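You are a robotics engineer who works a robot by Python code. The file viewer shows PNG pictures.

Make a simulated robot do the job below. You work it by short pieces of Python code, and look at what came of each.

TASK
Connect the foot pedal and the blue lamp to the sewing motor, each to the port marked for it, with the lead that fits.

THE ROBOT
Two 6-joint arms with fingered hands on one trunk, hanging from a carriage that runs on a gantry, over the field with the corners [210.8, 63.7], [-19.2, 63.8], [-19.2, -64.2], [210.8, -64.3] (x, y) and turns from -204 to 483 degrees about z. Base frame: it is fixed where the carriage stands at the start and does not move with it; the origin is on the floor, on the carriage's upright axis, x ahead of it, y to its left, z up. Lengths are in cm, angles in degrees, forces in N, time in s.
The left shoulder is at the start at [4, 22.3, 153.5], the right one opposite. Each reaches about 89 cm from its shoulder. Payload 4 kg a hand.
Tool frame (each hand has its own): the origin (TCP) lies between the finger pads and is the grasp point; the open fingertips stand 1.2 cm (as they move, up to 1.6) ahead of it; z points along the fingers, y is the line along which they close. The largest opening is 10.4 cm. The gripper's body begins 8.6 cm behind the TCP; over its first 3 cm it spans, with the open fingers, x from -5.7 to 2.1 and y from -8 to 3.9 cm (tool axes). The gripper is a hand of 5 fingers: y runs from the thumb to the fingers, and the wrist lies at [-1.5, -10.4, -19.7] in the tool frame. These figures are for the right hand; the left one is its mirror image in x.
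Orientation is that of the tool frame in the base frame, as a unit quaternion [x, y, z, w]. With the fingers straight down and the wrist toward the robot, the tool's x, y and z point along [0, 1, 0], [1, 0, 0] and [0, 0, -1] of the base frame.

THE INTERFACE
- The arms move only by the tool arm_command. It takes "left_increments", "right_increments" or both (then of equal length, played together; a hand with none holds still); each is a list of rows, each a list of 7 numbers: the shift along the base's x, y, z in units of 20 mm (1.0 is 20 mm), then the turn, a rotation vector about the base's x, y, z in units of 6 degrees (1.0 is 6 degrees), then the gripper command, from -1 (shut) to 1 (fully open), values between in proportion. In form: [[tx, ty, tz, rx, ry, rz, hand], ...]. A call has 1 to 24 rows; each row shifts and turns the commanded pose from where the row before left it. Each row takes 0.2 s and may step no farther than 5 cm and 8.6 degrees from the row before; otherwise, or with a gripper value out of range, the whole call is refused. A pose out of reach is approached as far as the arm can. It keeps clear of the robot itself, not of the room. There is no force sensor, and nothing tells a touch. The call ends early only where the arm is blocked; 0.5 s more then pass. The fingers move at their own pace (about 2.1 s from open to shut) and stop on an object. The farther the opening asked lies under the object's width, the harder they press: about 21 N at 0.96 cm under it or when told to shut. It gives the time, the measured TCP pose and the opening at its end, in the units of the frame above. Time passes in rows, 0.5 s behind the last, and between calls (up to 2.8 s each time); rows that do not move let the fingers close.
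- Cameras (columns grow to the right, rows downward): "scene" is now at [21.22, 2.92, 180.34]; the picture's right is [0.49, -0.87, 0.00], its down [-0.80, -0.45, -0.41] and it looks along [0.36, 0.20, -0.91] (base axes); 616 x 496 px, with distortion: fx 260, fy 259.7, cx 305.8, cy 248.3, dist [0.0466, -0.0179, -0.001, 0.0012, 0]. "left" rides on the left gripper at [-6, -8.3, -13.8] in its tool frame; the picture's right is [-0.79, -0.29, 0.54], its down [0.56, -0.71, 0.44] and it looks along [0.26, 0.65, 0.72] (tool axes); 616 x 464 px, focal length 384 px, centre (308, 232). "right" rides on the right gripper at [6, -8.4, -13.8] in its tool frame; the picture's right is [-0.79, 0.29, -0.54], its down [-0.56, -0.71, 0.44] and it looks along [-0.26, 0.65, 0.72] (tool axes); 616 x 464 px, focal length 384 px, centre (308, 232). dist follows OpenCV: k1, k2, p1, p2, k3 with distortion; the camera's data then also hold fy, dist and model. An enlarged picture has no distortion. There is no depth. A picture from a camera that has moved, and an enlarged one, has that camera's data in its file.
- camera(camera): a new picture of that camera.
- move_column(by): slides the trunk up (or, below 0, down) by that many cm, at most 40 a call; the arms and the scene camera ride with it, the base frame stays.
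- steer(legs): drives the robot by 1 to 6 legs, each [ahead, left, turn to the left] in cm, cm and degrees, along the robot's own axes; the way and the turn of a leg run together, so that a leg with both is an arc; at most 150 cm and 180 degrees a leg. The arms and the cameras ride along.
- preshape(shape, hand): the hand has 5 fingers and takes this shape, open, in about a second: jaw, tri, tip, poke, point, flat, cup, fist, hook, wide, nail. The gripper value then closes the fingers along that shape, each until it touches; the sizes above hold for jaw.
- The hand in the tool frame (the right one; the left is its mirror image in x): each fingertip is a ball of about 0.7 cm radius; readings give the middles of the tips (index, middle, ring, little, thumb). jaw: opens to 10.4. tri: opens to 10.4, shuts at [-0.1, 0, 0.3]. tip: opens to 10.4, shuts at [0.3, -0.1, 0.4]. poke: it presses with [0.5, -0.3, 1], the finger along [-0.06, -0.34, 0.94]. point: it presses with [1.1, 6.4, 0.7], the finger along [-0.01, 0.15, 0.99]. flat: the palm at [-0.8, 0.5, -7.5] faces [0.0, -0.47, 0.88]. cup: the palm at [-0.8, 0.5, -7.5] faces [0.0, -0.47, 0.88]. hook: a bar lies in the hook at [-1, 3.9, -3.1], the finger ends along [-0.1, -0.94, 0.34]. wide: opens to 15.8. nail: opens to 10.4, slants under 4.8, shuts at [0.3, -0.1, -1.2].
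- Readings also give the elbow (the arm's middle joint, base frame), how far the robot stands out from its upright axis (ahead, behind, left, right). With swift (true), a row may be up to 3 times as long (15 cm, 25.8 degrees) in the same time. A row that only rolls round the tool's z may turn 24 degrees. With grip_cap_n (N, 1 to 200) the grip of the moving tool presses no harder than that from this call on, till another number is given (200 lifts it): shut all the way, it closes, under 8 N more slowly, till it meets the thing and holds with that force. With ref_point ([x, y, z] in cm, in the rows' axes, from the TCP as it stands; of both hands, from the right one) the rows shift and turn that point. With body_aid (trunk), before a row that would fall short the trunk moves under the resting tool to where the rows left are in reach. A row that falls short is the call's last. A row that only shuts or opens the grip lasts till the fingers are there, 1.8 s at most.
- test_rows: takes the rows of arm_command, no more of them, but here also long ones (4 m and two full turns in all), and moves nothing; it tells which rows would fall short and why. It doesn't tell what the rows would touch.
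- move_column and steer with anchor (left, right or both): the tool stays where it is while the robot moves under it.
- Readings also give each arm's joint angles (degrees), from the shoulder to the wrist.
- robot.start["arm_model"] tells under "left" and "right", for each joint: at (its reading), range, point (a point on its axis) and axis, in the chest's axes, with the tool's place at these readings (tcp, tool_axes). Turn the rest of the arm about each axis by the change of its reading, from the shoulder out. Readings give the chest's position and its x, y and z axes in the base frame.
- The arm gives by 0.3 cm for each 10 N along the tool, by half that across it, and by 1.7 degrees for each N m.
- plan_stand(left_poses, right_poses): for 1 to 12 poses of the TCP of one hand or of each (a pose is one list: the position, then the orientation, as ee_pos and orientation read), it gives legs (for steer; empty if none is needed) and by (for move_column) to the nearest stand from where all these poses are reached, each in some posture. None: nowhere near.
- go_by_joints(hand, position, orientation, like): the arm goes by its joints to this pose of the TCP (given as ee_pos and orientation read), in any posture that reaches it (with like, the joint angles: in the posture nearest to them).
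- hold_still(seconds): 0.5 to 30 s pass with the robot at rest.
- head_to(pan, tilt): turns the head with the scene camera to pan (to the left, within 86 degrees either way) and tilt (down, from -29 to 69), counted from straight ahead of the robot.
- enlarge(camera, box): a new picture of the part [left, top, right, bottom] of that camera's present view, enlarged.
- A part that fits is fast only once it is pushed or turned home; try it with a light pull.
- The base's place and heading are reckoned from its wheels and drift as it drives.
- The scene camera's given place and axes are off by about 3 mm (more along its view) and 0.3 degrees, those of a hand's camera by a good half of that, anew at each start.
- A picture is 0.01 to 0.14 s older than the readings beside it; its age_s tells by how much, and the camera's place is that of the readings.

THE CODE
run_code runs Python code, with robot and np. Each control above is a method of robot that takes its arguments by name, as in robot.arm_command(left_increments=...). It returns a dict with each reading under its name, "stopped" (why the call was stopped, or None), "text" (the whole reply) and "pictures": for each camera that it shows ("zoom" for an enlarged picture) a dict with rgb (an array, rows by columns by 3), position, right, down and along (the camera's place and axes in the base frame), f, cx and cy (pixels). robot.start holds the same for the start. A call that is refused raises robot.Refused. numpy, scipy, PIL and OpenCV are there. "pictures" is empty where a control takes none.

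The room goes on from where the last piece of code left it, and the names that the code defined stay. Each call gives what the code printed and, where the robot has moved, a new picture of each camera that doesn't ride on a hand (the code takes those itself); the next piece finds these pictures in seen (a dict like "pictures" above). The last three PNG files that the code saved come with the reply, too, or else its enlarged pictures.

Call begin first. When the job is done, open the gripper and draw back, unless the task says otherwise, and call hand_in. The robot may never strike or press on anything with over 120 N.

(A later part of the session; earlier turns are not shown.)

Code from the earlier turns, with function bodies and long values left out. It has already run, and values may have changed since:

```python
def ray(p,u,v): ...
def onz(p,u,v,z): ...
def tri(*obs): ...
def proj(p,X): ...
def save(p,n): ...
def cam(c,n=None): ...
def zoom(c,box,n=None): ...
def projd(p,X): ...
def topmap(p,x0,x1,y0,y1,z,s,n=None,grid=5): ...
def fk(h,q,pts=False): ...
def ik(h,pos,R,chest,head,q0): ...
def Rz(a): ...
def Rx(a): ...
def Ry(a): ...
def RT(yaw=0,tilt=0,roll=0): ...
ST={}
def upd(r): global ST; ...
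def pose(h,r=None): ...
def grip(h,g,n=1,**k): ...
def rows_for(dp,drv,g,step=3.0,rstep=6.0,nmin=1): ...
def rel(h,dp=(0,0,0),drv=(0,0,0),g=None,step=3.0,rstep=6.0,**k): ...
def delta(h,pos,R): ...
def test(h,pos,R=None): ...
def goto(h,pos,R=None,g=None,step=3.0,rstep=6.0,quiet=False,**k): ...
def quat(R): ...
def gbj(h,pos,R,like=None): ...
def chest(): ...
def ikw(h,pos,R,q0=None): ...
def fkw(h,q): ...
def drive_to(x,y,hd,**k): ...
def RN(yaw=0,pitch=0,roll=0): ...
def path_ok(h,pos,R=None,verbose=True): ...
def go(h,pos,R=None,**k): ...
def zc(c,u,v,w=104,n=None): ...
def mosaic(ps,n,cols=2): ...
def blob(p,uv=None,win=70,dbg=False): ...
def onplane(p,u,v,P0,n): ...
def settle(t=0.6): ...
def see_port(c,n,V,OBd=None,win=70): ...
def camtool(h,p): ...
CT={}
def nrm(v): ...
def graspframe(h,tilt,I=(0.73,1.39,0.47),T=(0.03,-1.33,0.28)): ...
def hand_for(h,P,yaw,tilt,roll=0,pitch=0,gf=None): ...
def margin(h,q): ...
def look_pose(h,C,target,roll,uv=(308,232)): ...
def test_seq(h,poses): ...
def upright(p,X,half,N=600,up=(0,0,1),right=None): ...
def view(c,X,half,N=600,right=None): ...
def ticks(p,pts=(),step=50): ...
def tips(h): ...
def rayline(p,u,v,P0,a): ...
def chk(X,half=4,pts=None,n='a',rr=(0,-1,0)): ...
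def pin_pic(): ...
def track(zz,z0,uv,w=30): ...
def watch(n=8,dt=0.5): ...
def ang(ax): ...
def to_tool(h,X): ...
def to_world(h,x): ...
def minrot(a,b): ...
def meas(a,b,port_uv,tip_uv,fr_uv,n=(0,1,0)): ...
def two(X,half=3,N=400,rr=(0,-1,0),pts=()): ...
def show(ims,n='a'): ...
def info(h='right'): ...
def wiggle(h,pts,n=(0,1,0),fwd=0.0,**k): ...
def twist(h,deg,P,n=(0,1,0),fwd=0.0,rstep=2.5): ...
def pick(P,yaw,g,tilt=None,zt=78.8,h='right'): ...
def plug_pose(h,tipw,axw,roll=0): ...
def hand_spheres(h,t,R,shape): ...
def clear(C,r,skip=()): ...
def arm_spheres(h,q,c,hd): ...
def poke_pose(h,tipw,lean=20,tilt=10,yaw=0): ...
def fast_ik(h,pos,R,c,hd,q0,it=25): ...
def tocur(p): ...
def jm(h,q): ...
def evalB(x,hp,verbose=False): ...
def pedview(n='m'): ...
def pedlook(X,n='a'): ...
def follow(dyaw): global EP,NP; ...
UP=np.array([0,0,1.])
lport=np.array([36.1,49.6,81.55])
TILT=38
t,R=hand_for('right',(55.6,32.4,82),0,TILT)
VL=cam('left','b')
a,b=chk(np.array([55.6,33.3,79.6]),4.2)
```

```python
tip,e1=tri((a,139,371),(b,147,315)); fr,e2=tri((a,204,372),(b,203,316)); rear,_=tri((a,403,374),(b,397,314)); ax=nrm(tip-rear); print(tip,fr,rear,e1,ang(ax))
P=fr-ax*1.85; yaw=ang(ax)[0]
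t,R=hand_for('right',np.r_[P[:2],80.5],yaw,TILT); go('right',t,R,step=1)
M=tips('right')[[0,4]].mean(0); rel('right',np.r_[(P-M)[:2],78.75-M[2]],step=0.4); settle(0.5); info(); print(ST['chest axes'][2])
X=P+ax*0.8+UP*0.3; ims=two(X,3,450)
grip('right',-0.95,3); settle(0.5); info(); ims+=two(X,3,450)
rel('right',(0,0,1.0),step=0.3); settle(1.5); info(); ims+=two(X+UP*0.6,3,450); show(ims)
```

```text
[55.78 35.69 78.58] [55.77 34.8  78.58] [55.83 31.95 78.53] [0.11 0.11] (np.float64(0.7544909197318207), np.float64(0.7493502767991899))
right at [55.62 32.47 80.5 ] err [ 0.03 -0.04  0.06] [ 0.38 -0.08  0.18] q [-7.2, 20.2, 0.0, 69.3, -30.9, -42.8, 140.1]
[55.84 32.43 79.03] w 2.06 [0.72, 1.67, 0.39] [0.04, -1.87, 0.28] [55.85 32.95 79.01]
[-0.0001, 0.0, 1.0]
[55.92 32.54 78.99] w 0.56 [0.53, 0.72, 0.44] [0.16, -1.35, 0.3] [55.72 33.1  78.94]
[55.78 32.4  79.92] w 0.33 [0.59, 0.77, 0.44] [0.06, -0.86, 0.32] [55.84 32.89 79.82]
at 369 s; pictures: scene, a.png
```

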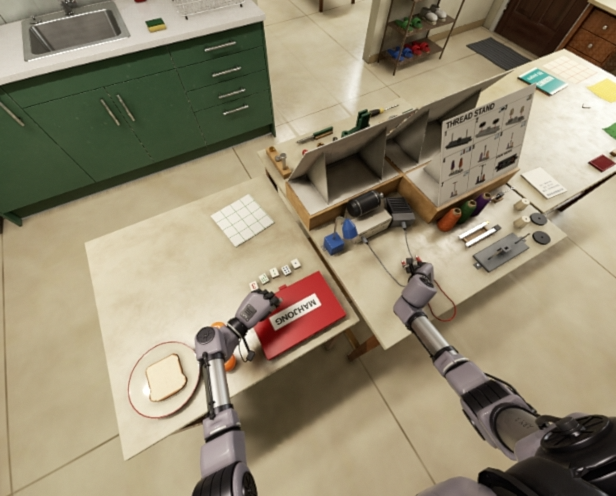

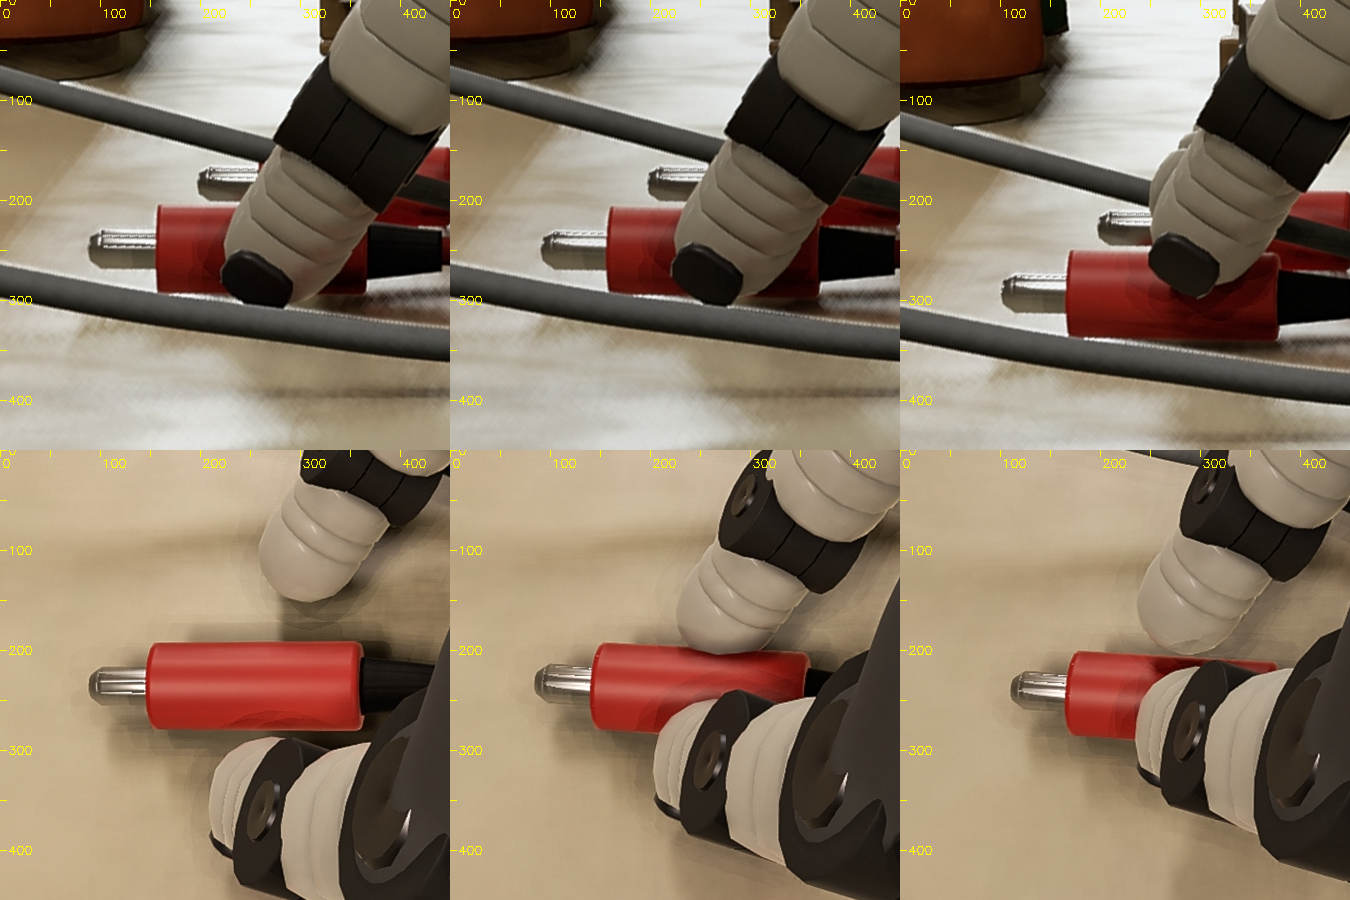

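```python
grip('right',-0.55,2); rel('right',(0,0,5),step=1.5)
upd(robot.preshape(shape='nail',hand='right')); grip('right',-0.75,2); settle(0.5); print(ST['right_gripper_width'],ST['right_fingertips'])
NI,NT=(0.66,1.32,-1.22),(0.09,-1.4,-1.32)
def GFN(tilt): return graspframe('right',tilt,NI,NT)
t,R=hand_for('right',(55.8,33,82.5),0,25,gf=GFN(25)); go('right',t,R,step=1.5,rstep=3); settle()
a=view('left',(55.8,31,84),6,700); b=view('right',(55.8,33.5,81.5),4,700,right=(0,-1,0)); T=tips('right'); mosaic([ticks(a,T),ticks(b,T[[0,4]])],'a')
for tl_ in (20,25,28):
  for roll in (-30,-22,-15,-8):
    t,R=hand_for('right',lport-[0,1.7,-0.3],0,tl_,roll,gf=GFN(tl_)); C,r_=hand_spheres('right',t,R,'tip'); C=np.delete(C,[18,20],0); r_=np.delete(r_,[18,20])
    print(tl_,roll,clear(C,r_),'cam',t+R@CT['right'][0],'wrist',C[15],ikw('right',t,R)[0].round(0))
```

```text
1.29 [[0.71, 1.17, -1.24], [-0.99, -0.34, -4.69], [-2.61, -0.69, -5.49], [-4.27, -0.97, -6.08], [0.07, -1.53, -1.28]]
right at [55.75 33.27 81.25] err [ 0.06 -0.07 -0.06] [ 0.11 -0.07 -0.51] q [-2.0, 20.2, 0.0, 71.0, -21.7, -55.2, 120.2]
20 -30 {'stem': 0.3, 'lampbase': 1.7, 'table': 3.1} cam [22.61 50.59 90.43] wrist [17.89 42.   91.03] [ 36.  -6.   0.   2. -87. -69. 165.]
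20 -22 {'stem': 0.3, 'lampbase': 1.6, 'shade': 3.4} cam [23.94 50.59 92.22] wrist [19.35 42.   93.47] [ 37.  -6.   0.   3. -81. -65. 161.]
20 -15 {'stem': 0.3, 'lampbase': 1.5, 'shade': 2.7} cam [25.29 50.59 93.62] wrist [20.89 42.   95.43] [ 29.  -6.   0.  24. -70. -64. 146.]
20 -8 {'stem': 0.3, 'lampbase': 1.4, 'shade': 2.1} cam [26.81 50.59 94.85] wrist [22.66 42.   97.18] [ 26.  -5.   0.  34. -60. -63. 137.]
25 -30 {'stem': 0.7, 'lampbase': 1.8, 'table': 3.1} cam [22.52 49.32 90.58] wrist [18.19 40.51 90.51] [ 35.  -5.   0.   2. -91. -67. 170.]
25 -22 {'stem': 0.7, 'lampbase': 1.7, 'table': 3.5} cam [23.87 49.32 92.39] wrist [19.57 40.51 92.92] [ 30.  -5.   0.  16. -82. -63. 160.]
25 -15 {'stem': 0.7, 'lampbase': 1.7, 'shade': 2.9} cam [25.24 49.32 93.8 ] wrist [21.04 40.51 94.85] [ 25.  -5.   0.  29. -72. -61. 149.]
25 -8 {'stem': 0.8, 'lampbase': 1.7, 'shade': 2.4} cam [26.78 49.32 95.03] wrist [22.74 40.51 96.59] [ 23.  -5.   0.  37. -62. -59. 141.]
28 -30 {'stem': 0.8, 'lampbase': 1.9, 'table': 3.0} cam [22.49 48.55 90.63] wrist [18.4  39.64 90.15] [ 33.  -5.   0.   4. -93. -66. 172.]
28 -22 {'stem': 1.0, 'lampbase': 1.8, 'table': 3.2} cam [23.85 48.55 92.44] wrist [19.72 39.64 92.53] [ 27.  -5.   0.  19. -84. -62. 162.]
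28 -15 {'stem': 1.0, 'lampbase': 1.8, 'table': 3.1} cam [25.23 48.55 93.85] wrist [21.15 39.64 94.45] [ 23.  -5.   0.  31. -74. -59. 152.]
28 -8 {'stem': 1.0, 'lampbase': 1.8, 'shade': 2.6} cam [26.77 48.55 95.09] wrist [22.8  39.64 96.18] [ 21.  -5.   0.  39. -64. -57. 144.]
at 378 s; pictures: scene, a.png
```

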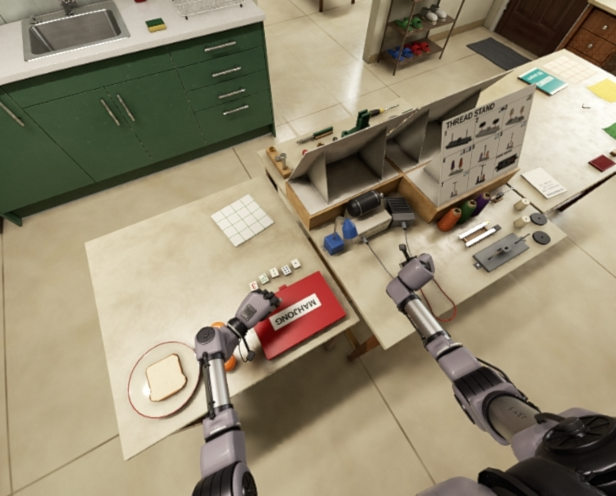

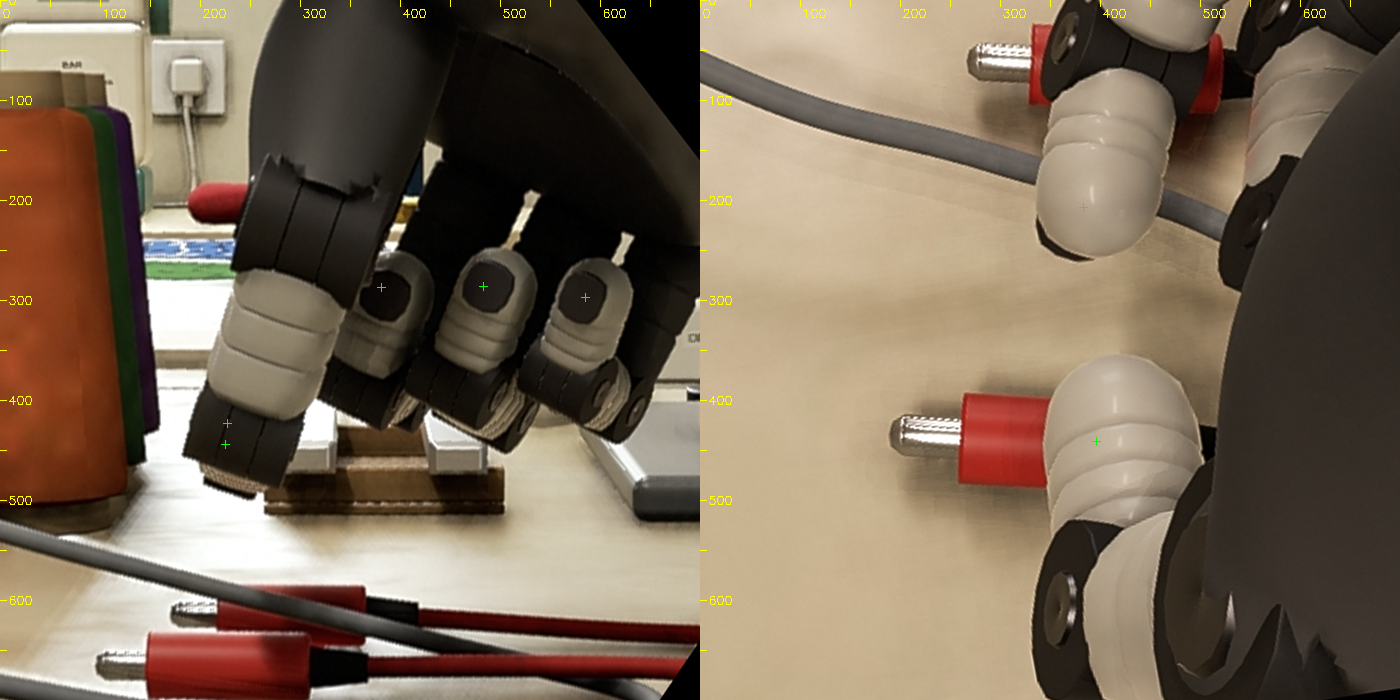

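```python
TN=21
V=cam('right'); 
a=view('left',(55.8,33.5,78.8),3.5); 
tip,e1=tri((view('left',(55.8,31,84),6,700),96,664),(b,189,437)); fr,e2=tri((view('left',(55.8,31,84),6,700),147,665),(b,263,439)); print(tip,fr,e1)
grip('right',-0.56,2); print(ST['right_gripper_width'])
P=fr-np.array([0.04,1,0])*1.8; yaw=-2
t,R=hand_for('right',np.r_[P[:2],80.6],yaw,TN,gf=GFN(TN)); go('right',t,R,step=1,rstep=2)
M=tips('right')[[0,4]].mean(0); rel('right',np.r_[(P-M)[:2],78.7-M[2]],step=0.4); settle(0.5); info(); print(ST['chest axes'][2],tips('right')[[0,4]])
X=P+UP*0.5+[0,0.3,0]; ims=two(X,3.5,450)
grip('right',-1,3,grip_cap_n=6); settle(0.5); info(); ims+=two(X,3.5,450)
rel('right',(0,0,1.0),step=0.4); settle(1.0); info(); ims+=two(X+UP*0.6,3.5,450); show(ims)
```

```text
[55.95 35.46 78.54] [55.93 34.53 78.53] [0.06 0.06]
2.23
right at [55.92 32.67 79.19] err [-0.05  0.16  0.09] [-0.15  0.02  0.08] q [1.7, 18.4, 0.0, 64.4, -23.8, -56.8, 120.3]
[56.   33.01 77.49] w 2.33 [0.76, 1.74, -1.15] [-0.01, -1.92, -1.28] [55.94 32.93 78.76]
[-0.0001, -0.0001, 1.0] [[57.81 32.87 78.76]
 [54.07 33.   78.76]]
[56.05 33.02 77.45] w 0.76 [0.71, 0.75, -1.2] [0.03, -1.32, -1.4] [55.8  32.95 78.81]
[55.95 32.85 78.4 ] w 0.64 [0.71, 0.75, -1.2] [-0.01, -1.31, -1.3] [55.7  32.78 79.7 ]
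at 386 s; pictures: scene, a.png
```

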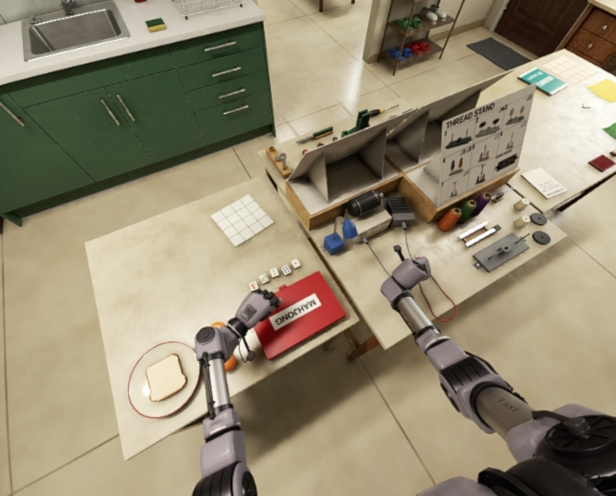

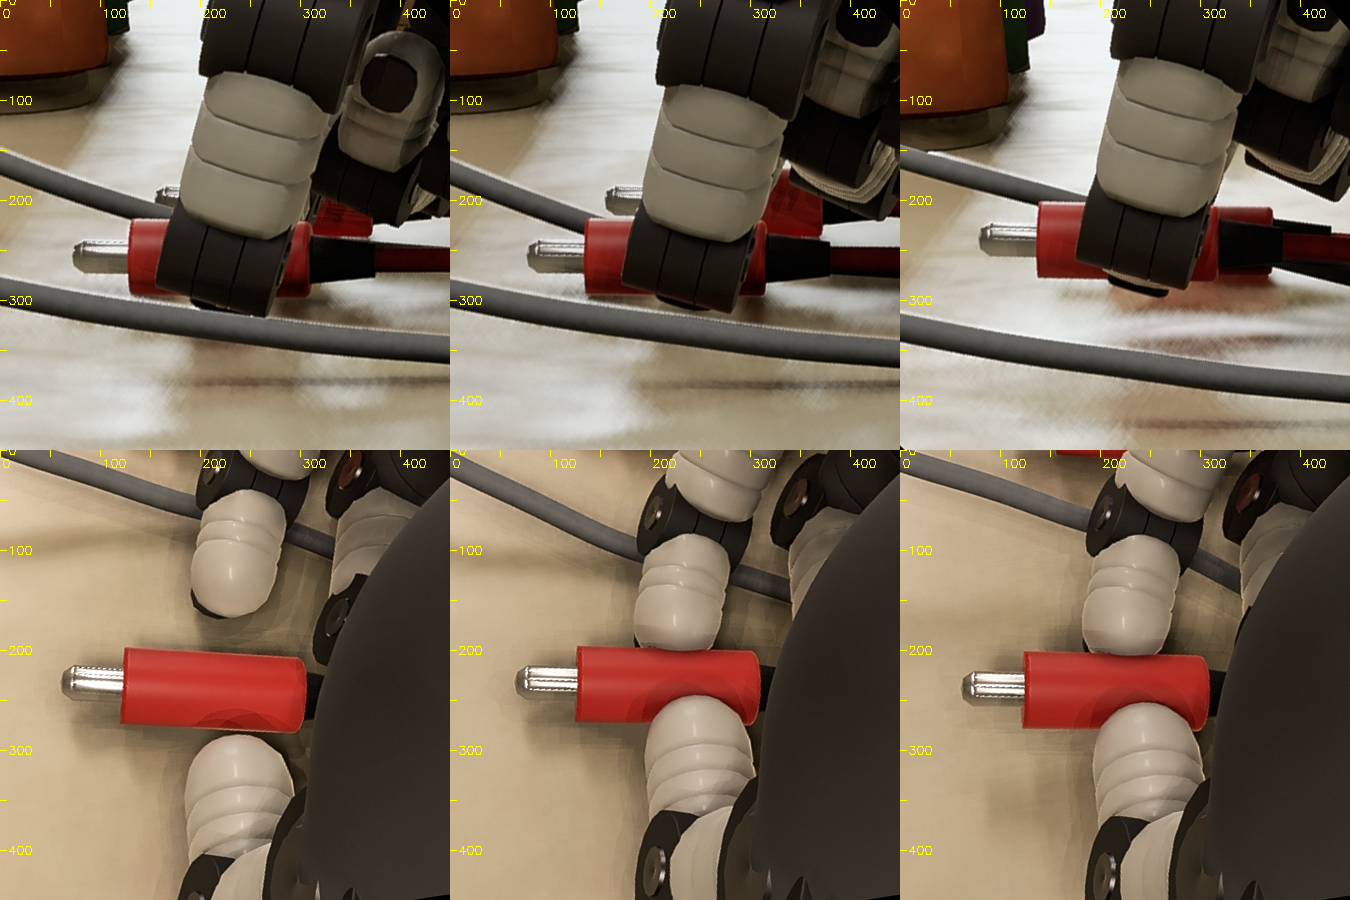

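```python
grip('right',-1,3,grip_cap_n=14); settle(1); info()
grip('right',-1,3,grip_cap_n=200); settle(2); info()
a,b=chk(X+UP*0.6,3,pts=[])
```

```text
[55.95 32.85 78.39] w 0.59 [0.71, 0.75, -1.2] [-0.13, -1.34, -1.21] [55.67 32.75 79.63]
[55.95 32.85 78.39] w 0.45 [0.74, 0.68, -1.2] [-0.09, -1.18, -1.28] [55.72 32.76 79.67]
at 390 s; pictures: scene, a.png
```

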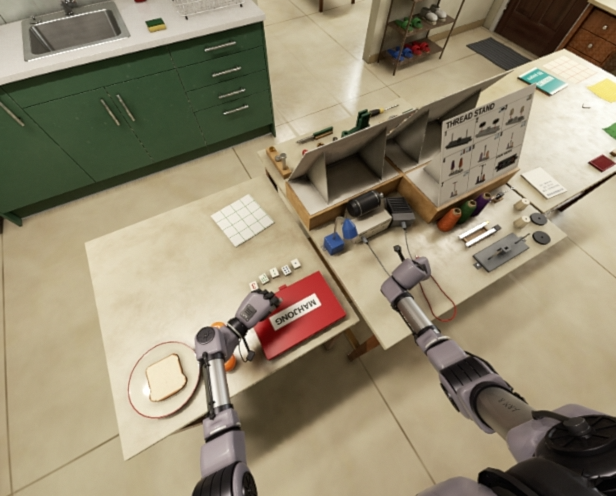

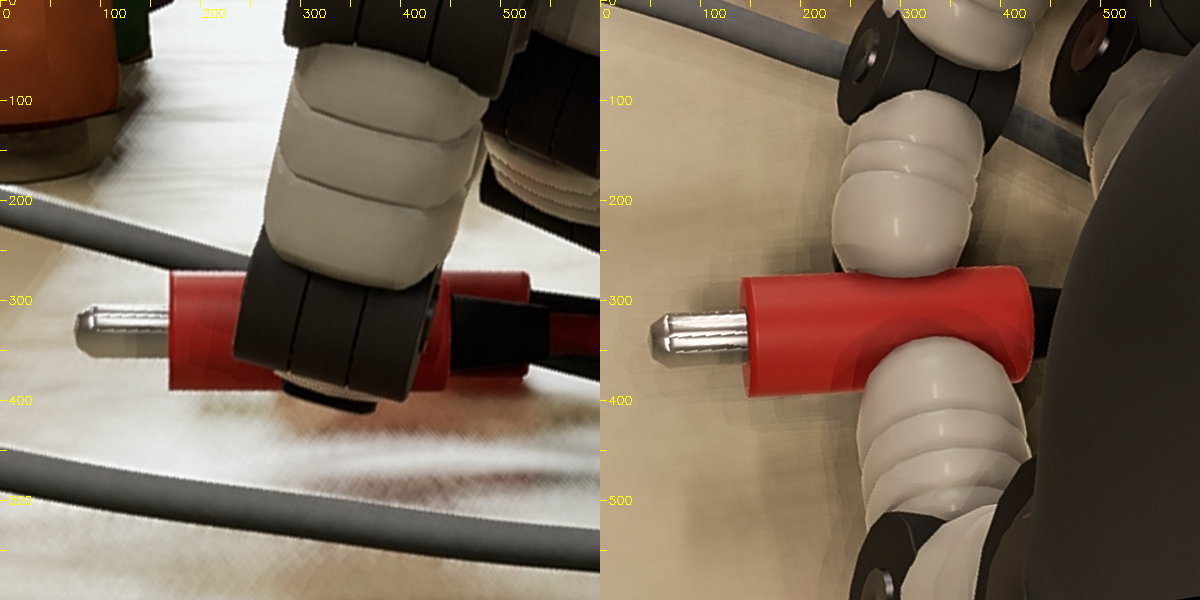

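```python
tip,e1=tri((a,74,332),(b,51,340)); fr,e2=tri((a,169,331),(b,146,337)); rear,_=tri((a,448,331),(b,428,324)); ax=nrm(tip-rear); print(tip,fr,rear,ang(ax))
HOLD=dict(tip=to_tool('right',tip),ax=pose('right')[1].T@ax)
rel('right',(-1,0,5),step=1.0)
c0,h0=chest(); drive_to(c0[0]-1,c0[1]+4,h0); info()
seq=[plug_pose('right',lport+[0,-6,3],(0,1,0),-10),plug_pose('right',lport+[0,-4,0],(0,1,0),-10),plug_pose('right',lport+[0,2.2,0],(0,1,0),-10)]
tx=test_seq('right',seq); print(tx[:200]); print([ikw('right',*p)[0] for p in seq])
if 'fall short' not in tx:
    go('right',*seq[0],step=1.2,rstep=2); go('right',*seq[1],step=1); settle(); info()
    a,b=chk(lport+[0,-3.3,0],5,pts=[])
```

```text
[55.57 35.38 79.33] [55.61 34.44 79.33] [55.75 31.6  79.32] (np.float64(2.61995823938484), np.float64(0.14483941011397564))
(array([ -2.02,  -2.04, 140.53]), 86.07235512491249) [-2.07, -2.27, 86.1]
[54.01 36.86 83.24] w 0.45 [0.74, 0.68, -1.2] [-0.09, -1.18, -1.28] [53.78 36.77 84.52]
every row is in reach
right fingertips at the last pose, as now bent (base frame): [[37.0, 49.2, 82.2], [34.7, 46.3, 85.7], [34.0, 44.6, 85.5], [33.3, 43.1, 85.3], [35.0, 49.0, 81.7]]
[array([  3.3 ,  -5.92,   0.  ,  70.16, -58.26, -71.67, 128.08]), array([  8.36,  -5.2 ,   0.  ,  58.03, -59.65, -68.12, 134.62]), array([ 21.12,  -4.81,   0.  ,  39.92, -60.73, -65.94, 140.02])]
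right at [36.39 41.02 83.86] err [ 0.13  0.03 -0.18] [-0.33 -0.01 -0.12] q [3.1, -6.2, 0.0, 70.4, -58.7, -71.5, 128.3]
right at [36.51 43.04 80.62] err [0.01 0.01 0.06] [ 0.1  -0.19  0.46] q [8.7, -5.3, 0.0, 57.5, -59.5, -68.4, 134.9]
[36.54 43.07 80.65] w 0.43 [0.74, 0.68, -1.2] [-0.09, -1.18, -1.28] [36.08 43.   81.87]
at 399 s; pictures: scene, a.png
```

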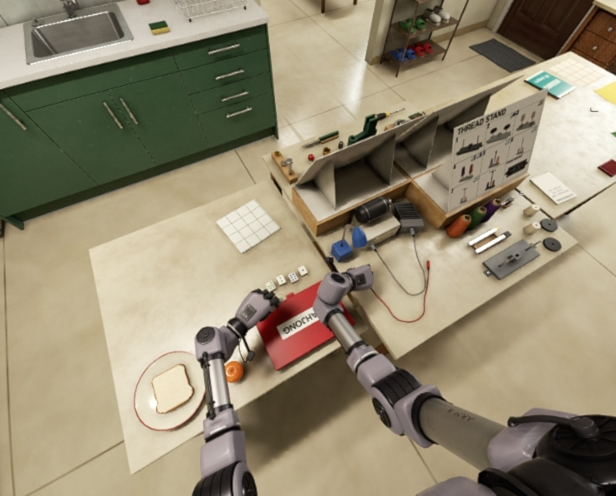

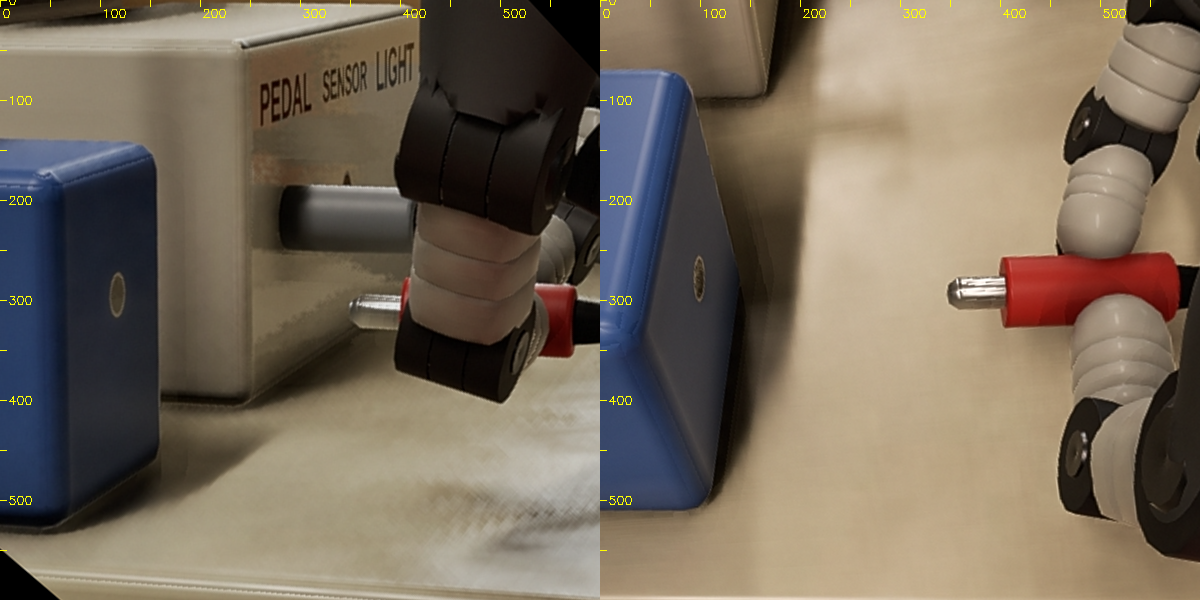

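```python
lport,tip,ax=meas(a,b,[(117,295),(99,280)],[(351,312),(348,293)],[(572,321),(577,289)])
HOLD=dict(tip=to_tool('right',tip),ax=pose('right')[1].T@ax)
V=cam('right'); topmap(V,30,62,36,58,78.1,30,'m',grid=2)
go('right',*plug_pose('right',lport+[0,-1.2,0],(0,1,0)),step=0.5,rstep=1); settle(1.0); info()
s_=view('scene',(33,46,94),12,500); l_=view('left',(33,46,92),10,500); mosaic([s_,l_],'b')
a,b=chk(lport+[0,-1.6,0],2.6,pts=[])
```

```text
port [36.63 49.74 81.41] tip [36.4  45.49 81.34] res 0.03 0.0 0.08 len 3.79 | to go: right 0.231 ahead 4.241 up 0.077 yaw,pitch [ 0.1 -0.7]
right at [36.69 46.   80.73] err [ 0.08  0.12 -0.03] [ 0.1  -0.33 -0.14] q [14.5, -4.9, 0.0, 49.6, -60.1, -67.3, 137.5]
[36.69 46.03 80.73] w 0.44 [0.74, 0.68, -1.2] [0.01, -1.19, -1.25] [36.25 46.   81.96]
at 402 s; pictures: scene, m.png, b.png, a.png
```

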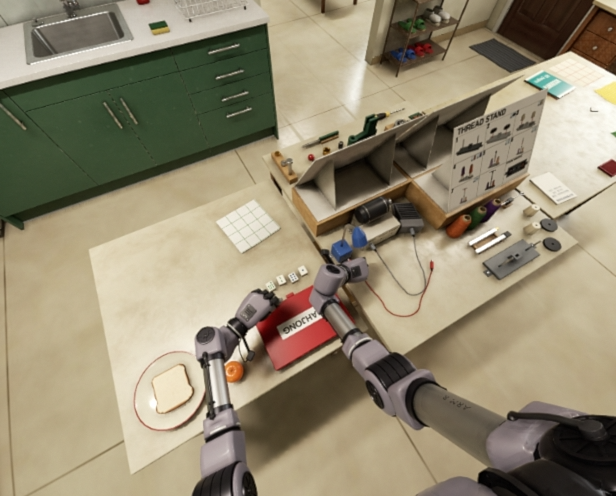

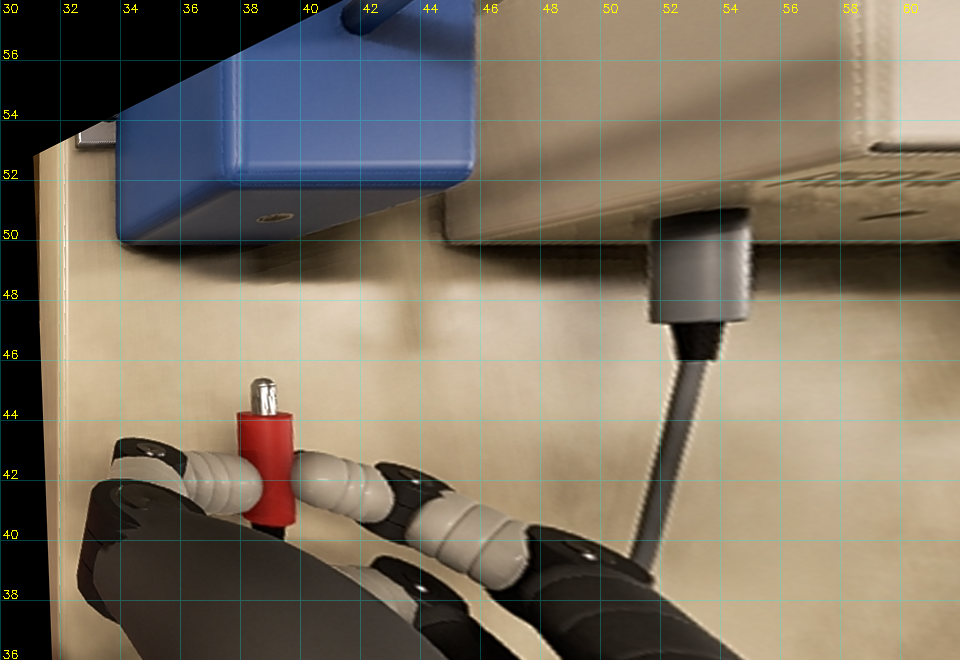

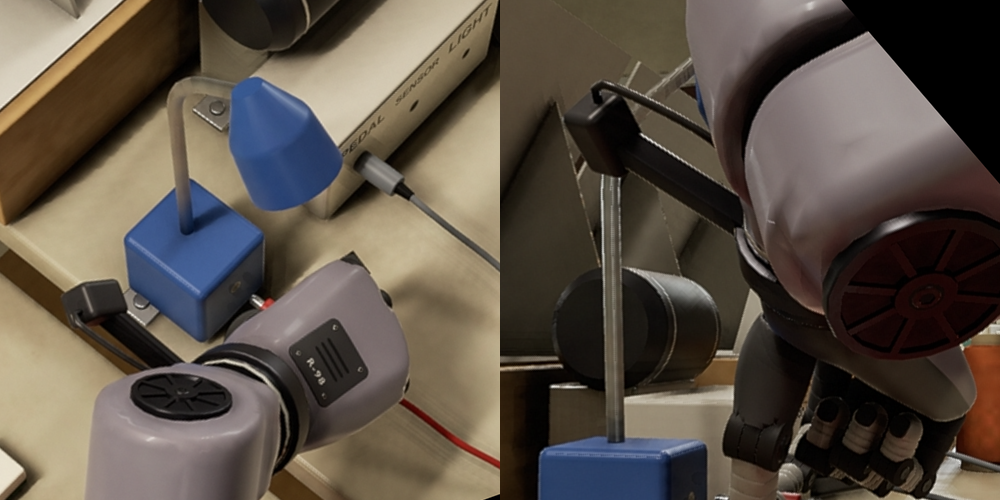

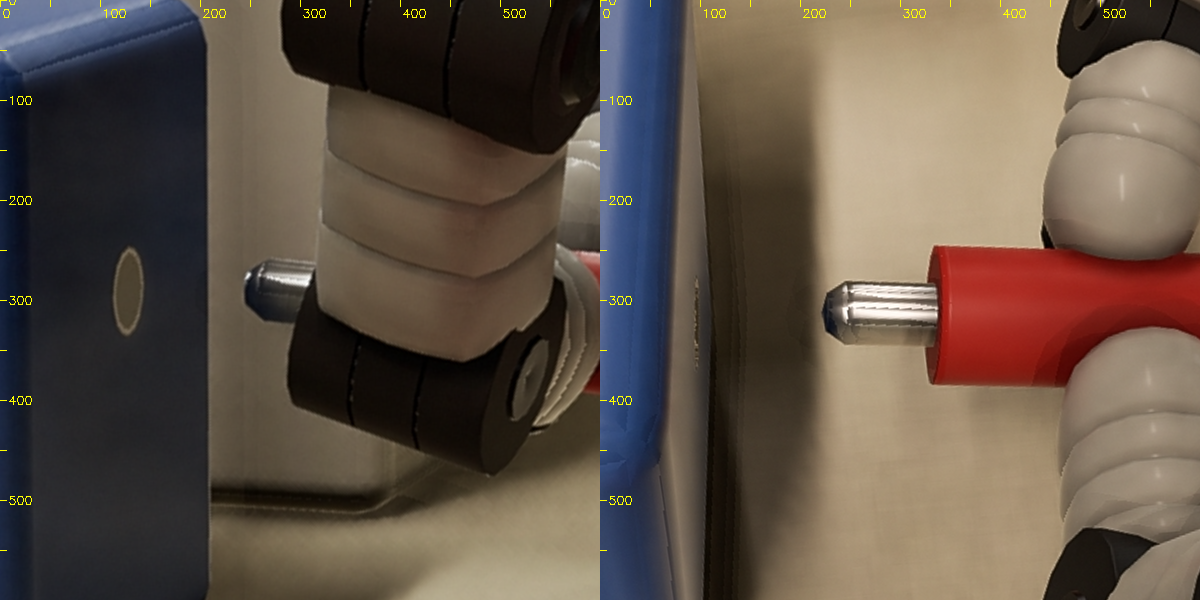

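```python
lport,tip,ax=meas(a,b,[(128,291),(97,324)],[(249,290),(226,313)],[(345,295),(338,315)])
d=lport-tip; p0=pose('right')[0]
rel('right',d-[0,0.35,0],step=0.25); settle(1.0); print(pose('right')[0]-p0-(d-[0,0.35,0]))
a,b=chk(lport+[0,-0.8,0],1.8,pts=[])
```

```text
port [36.43 49.77 81.42] tip [36.51 48.68 81.46] res 0.12 0.11 0.07 len 0.93 | to go: right -0.085 ahead 1.093 up -0.042 yaw,pitch [-3.1 -0.9]
[ 0.14  0.04 -0.04]
at 403 s; pictures: scene, a.png
```

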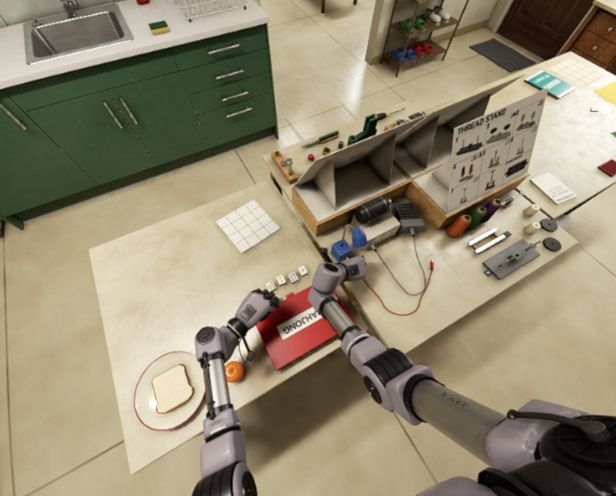

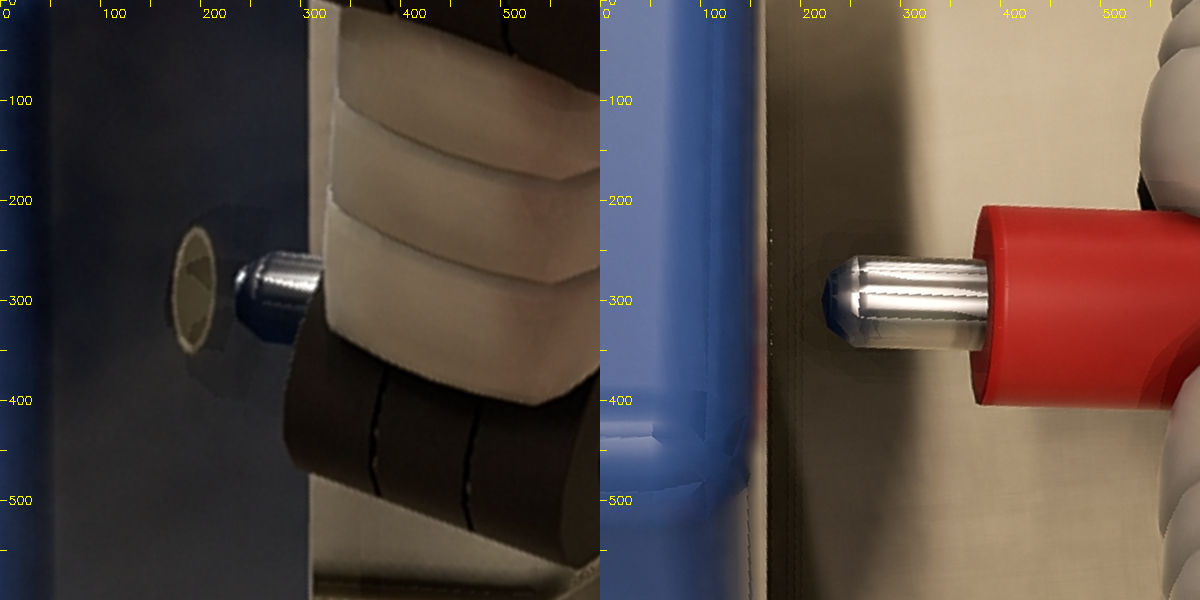

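```python
rel('right',(0.03,0.6,0.03),step=0.15); settle(0.5); info(); print(ST['chest axes'][2]); X=lport+[0,-1.0,0]; ims=two(X,2.0)
for d,u in [(0.35,0.05),(0.35,0.1),(0.3,0.1)]:
    rel('right',(0,d,u),step=0.12); settle(0.5); info(); print(ST['chest axes'][2]); ims+=two(X,2.0)
show(ims)
```

```text
[36.73 47.35 80.66] w 0.43 [0.74, 0.68, -1.2] [-0.07, -1.13, -1.33] [36.3  47.26 81.91]
[0.0, 0.0003, 1.0]
[36.72 47.52 80.73] w 0.36 [0.74, 0.68, -1.2] [-0.23, -1.26, -1.23] [36.22 47.4  81.9 ]
[-0.0001, 0.0007, 1.0]
[36.74 47.86 80.64] w 0.3 [0.74, 0.68, -1.2] [-0.32, -1.14, -1.33] [36.28 47.66 81.84]
[-0.0002, 0.0012, 1.0]
[36.75 47.95 80.64] w 0.3 [0.74, 0.68, -1.2] [-0.19, -1.06, -1.32] [36.34 47.81 81.87]
[-0.0001, 0.0016, 1.0]
at 410 s; pictures: scene, a.png
```

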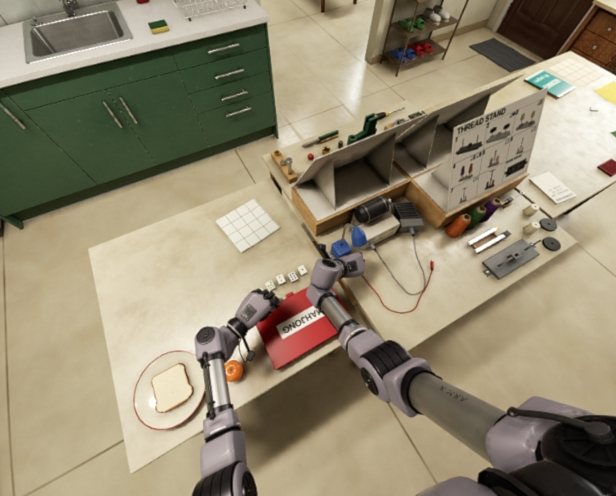

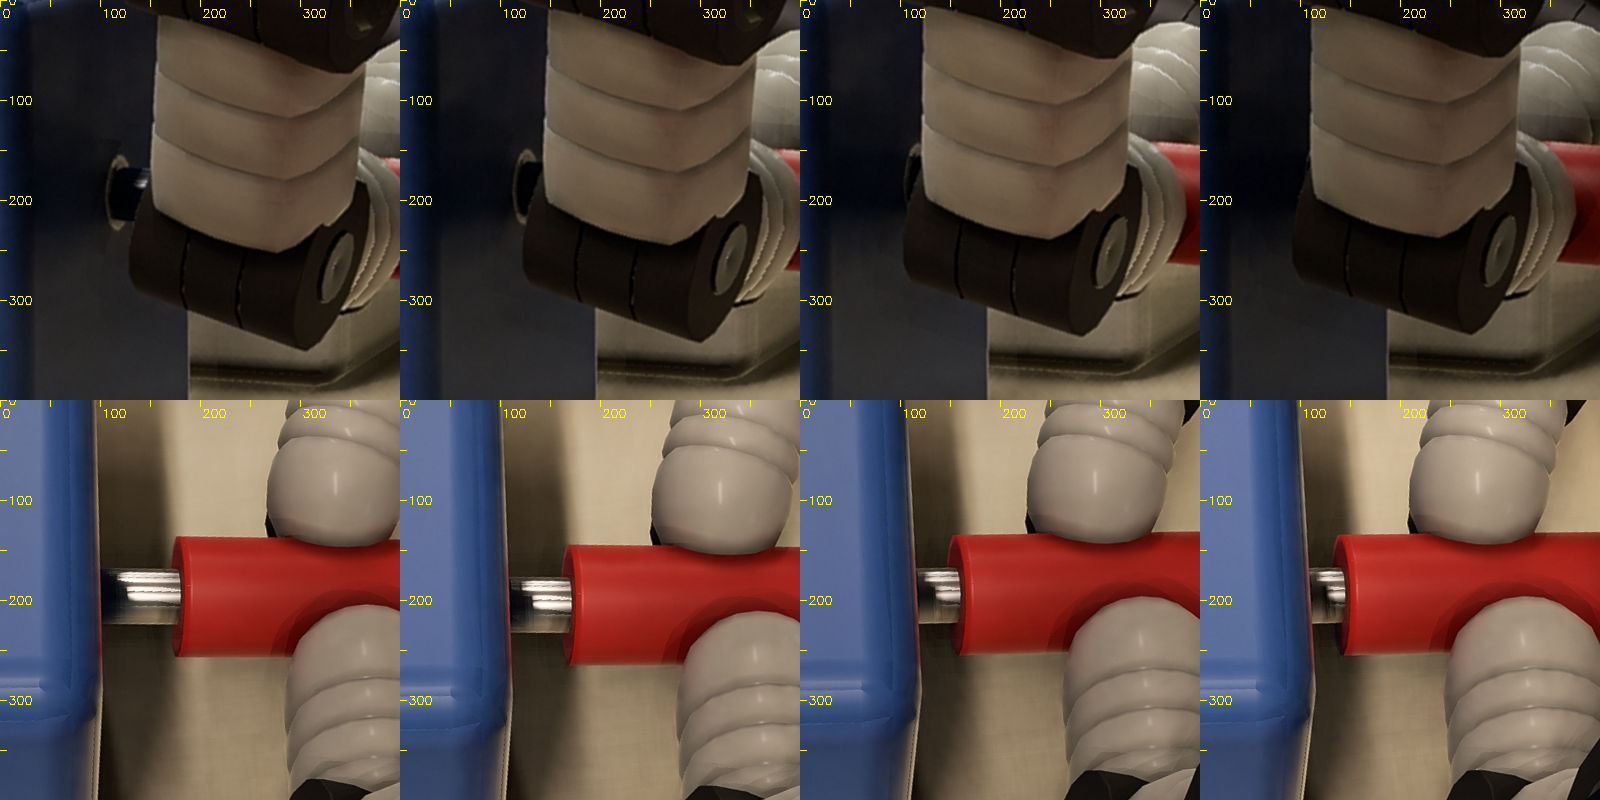

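```python
ims=[]
for d,u in [(0.25,0.05),(0.2,0.03),(0.2,0.03)]:
    rel('right',(0,d,u),step=0.1); settle(0.5); info(); print(ST['chest axes'][2]); ims+=two(X,2.0)
show(ims)
```

```text
[36.71 47.93 80.62] w 0.33 [0.74, 0.68, -1.2] [-0.19, -1.06, -1.32] [36.3  47.79 81.85]
[-0.0001, 0.0019, 1.0]
[36.73 48.42 80.79] w 0.31 [0.74, 0.68, -1.2] [-0.19, -1.06, -1.32] [36.32 48.28 82.02]
[0.0, 0.0015, 1.0]
[36.8  48.38 80.65] w 0.32 [0.74, 0.68, -1.2] [-0.19, -1.06, -1.32] [36.39 48.24 81.88]
[0.0002, 0.0021, 1.0]
at 414 s; pictures: scene, a.png
```

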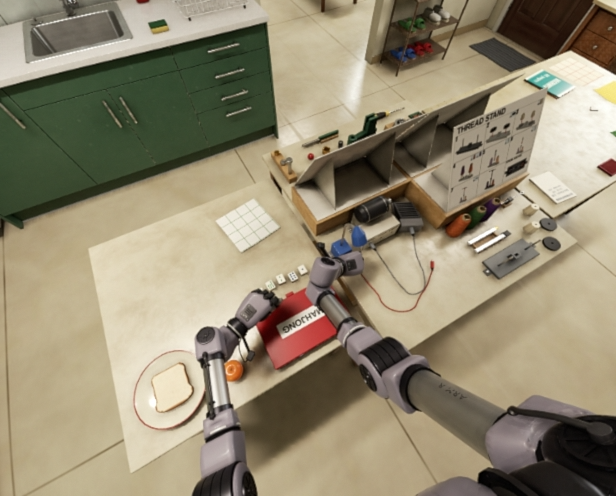

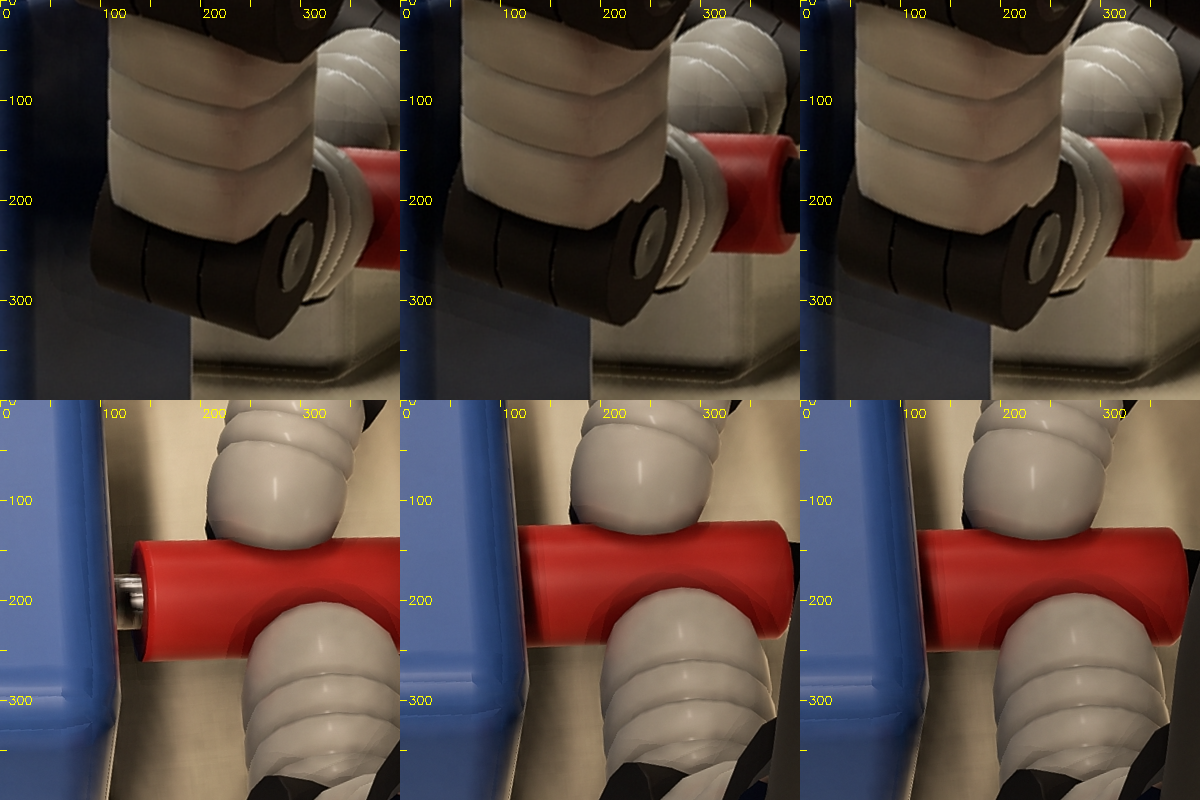

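```python
rel('right',(0,-0.9,-0.32),step=0.2); settle(0.5); info(); print(ST['chest axes'][2])
rel('right',(0,-0.3,-0.03),step=0.15); settle(0.5); info(); print(ST['chest axes'][2]); ims=two(X,2.0)
rel('right',(0,0.55,0.08),step=0.15); rel('right',(0,-0.25,-0.05),step=0.15); print(ST['chest axes'][2])
grip('right',-0.5,2); settle(0.5); info()
rel('right',(-0.35,-0.8,2),step=0.6); rel('right',(0,-5,1.5),step=1.2); settle(); info(); ims+=two(X,2.0); show(ims)
```

```text
[36.67 48.23 80.7 ] w 0.38 [0.51, 0.7, -1.21] [0.0, -1.16, -1.34] [36.21 48.07 81.93]
[0.0, 0.0001, 1.0]
[36.58 48.19 80.72] w 0.32 [0.51, 0.7, -1.21] [-0.05, -1.24, -1.23] [36.1  48.04 81.88]
[0.0003, -0.0006, 1.0]
[0.0001, 0.0001, 1.0]
[36.66 48.33 80.58] w 2.75 [0.78, 1.97, -1.13] [0.05, -2.07, -1.44] [36.41 48.25 81.91]
[36.21 42.46 84.24] w 2.75 [0.78, 1.97, -1.13] [0.05, -2.07, -1.44] [35.96 42.38 85.57]
at 425 s; pictures: scene, a.png
```

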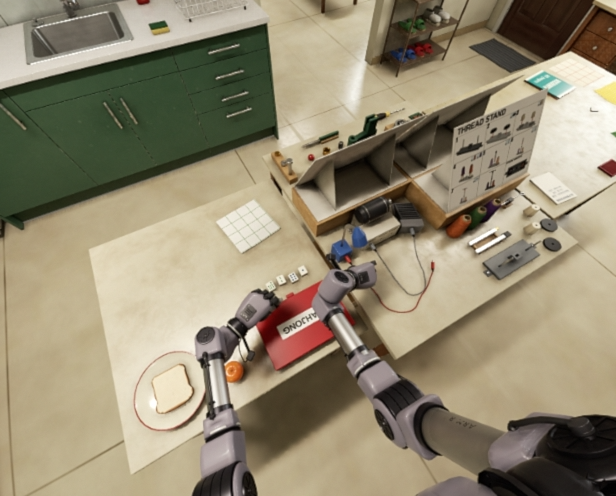

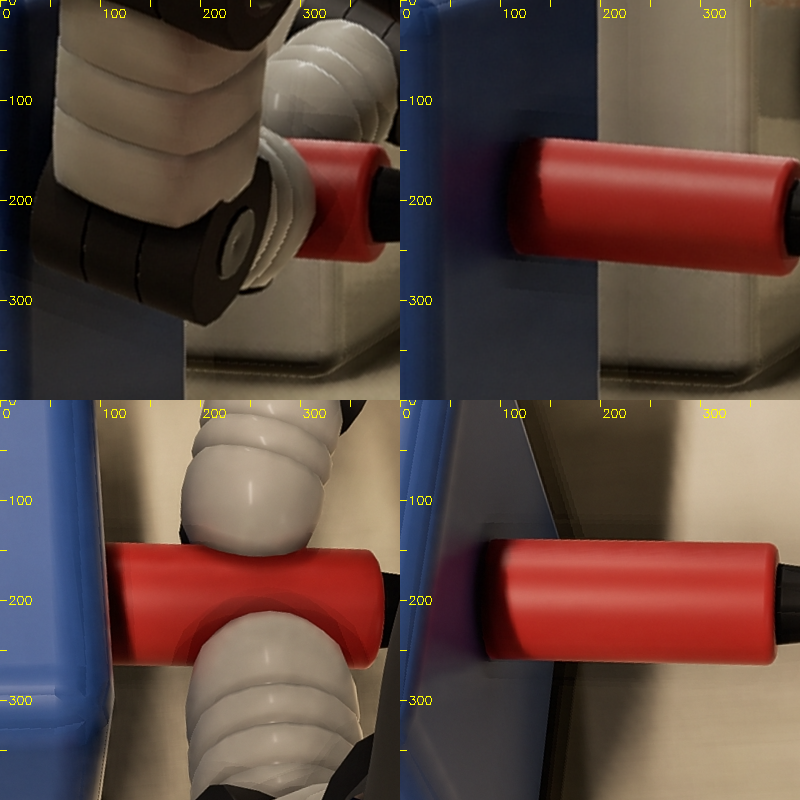

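```python
rel('right',(2,-5,3),step=2); rel('right',(6,-1,1),step=2)
drive_to(13,-6,87.5); info(); print(pose('left')[0],cam('left')['position'])
t,R=hand_for('right',(62,32,88),0,TN,gf=GFN(TN)); go('right',t,R,step=2); settle()
V=cam('right','a'); s_=zc('scene',*projd(cam('scene'),np.array([55,33,78.])),150,'b'); topmap(s_,30,80,8,55,78.6,16,'m')
```

```text
(array([ 13.12,  -6.16, 140.49]), 87.66748415224306) [13.27, -5.83, 87.5]
[58.29 33.91 88.01] w 2.75 [0.78, 1.97, -1.13] [0.05, -2.07, -1.44] [58.04 33.82 89.34]
[20.39 43.01 85.88] [ 8.33 30.97 88.5 ]
right at [62.08 32.13 86.97] err [-0.07 -0.02 -0.29] [-0.42 -0.18  0.22] q [-8.0, 14.7, 0.0, 92.6, -24.5, -75.1, 115.1]
at 431 s; pictures: scene, a.png, b.png, m.png
```

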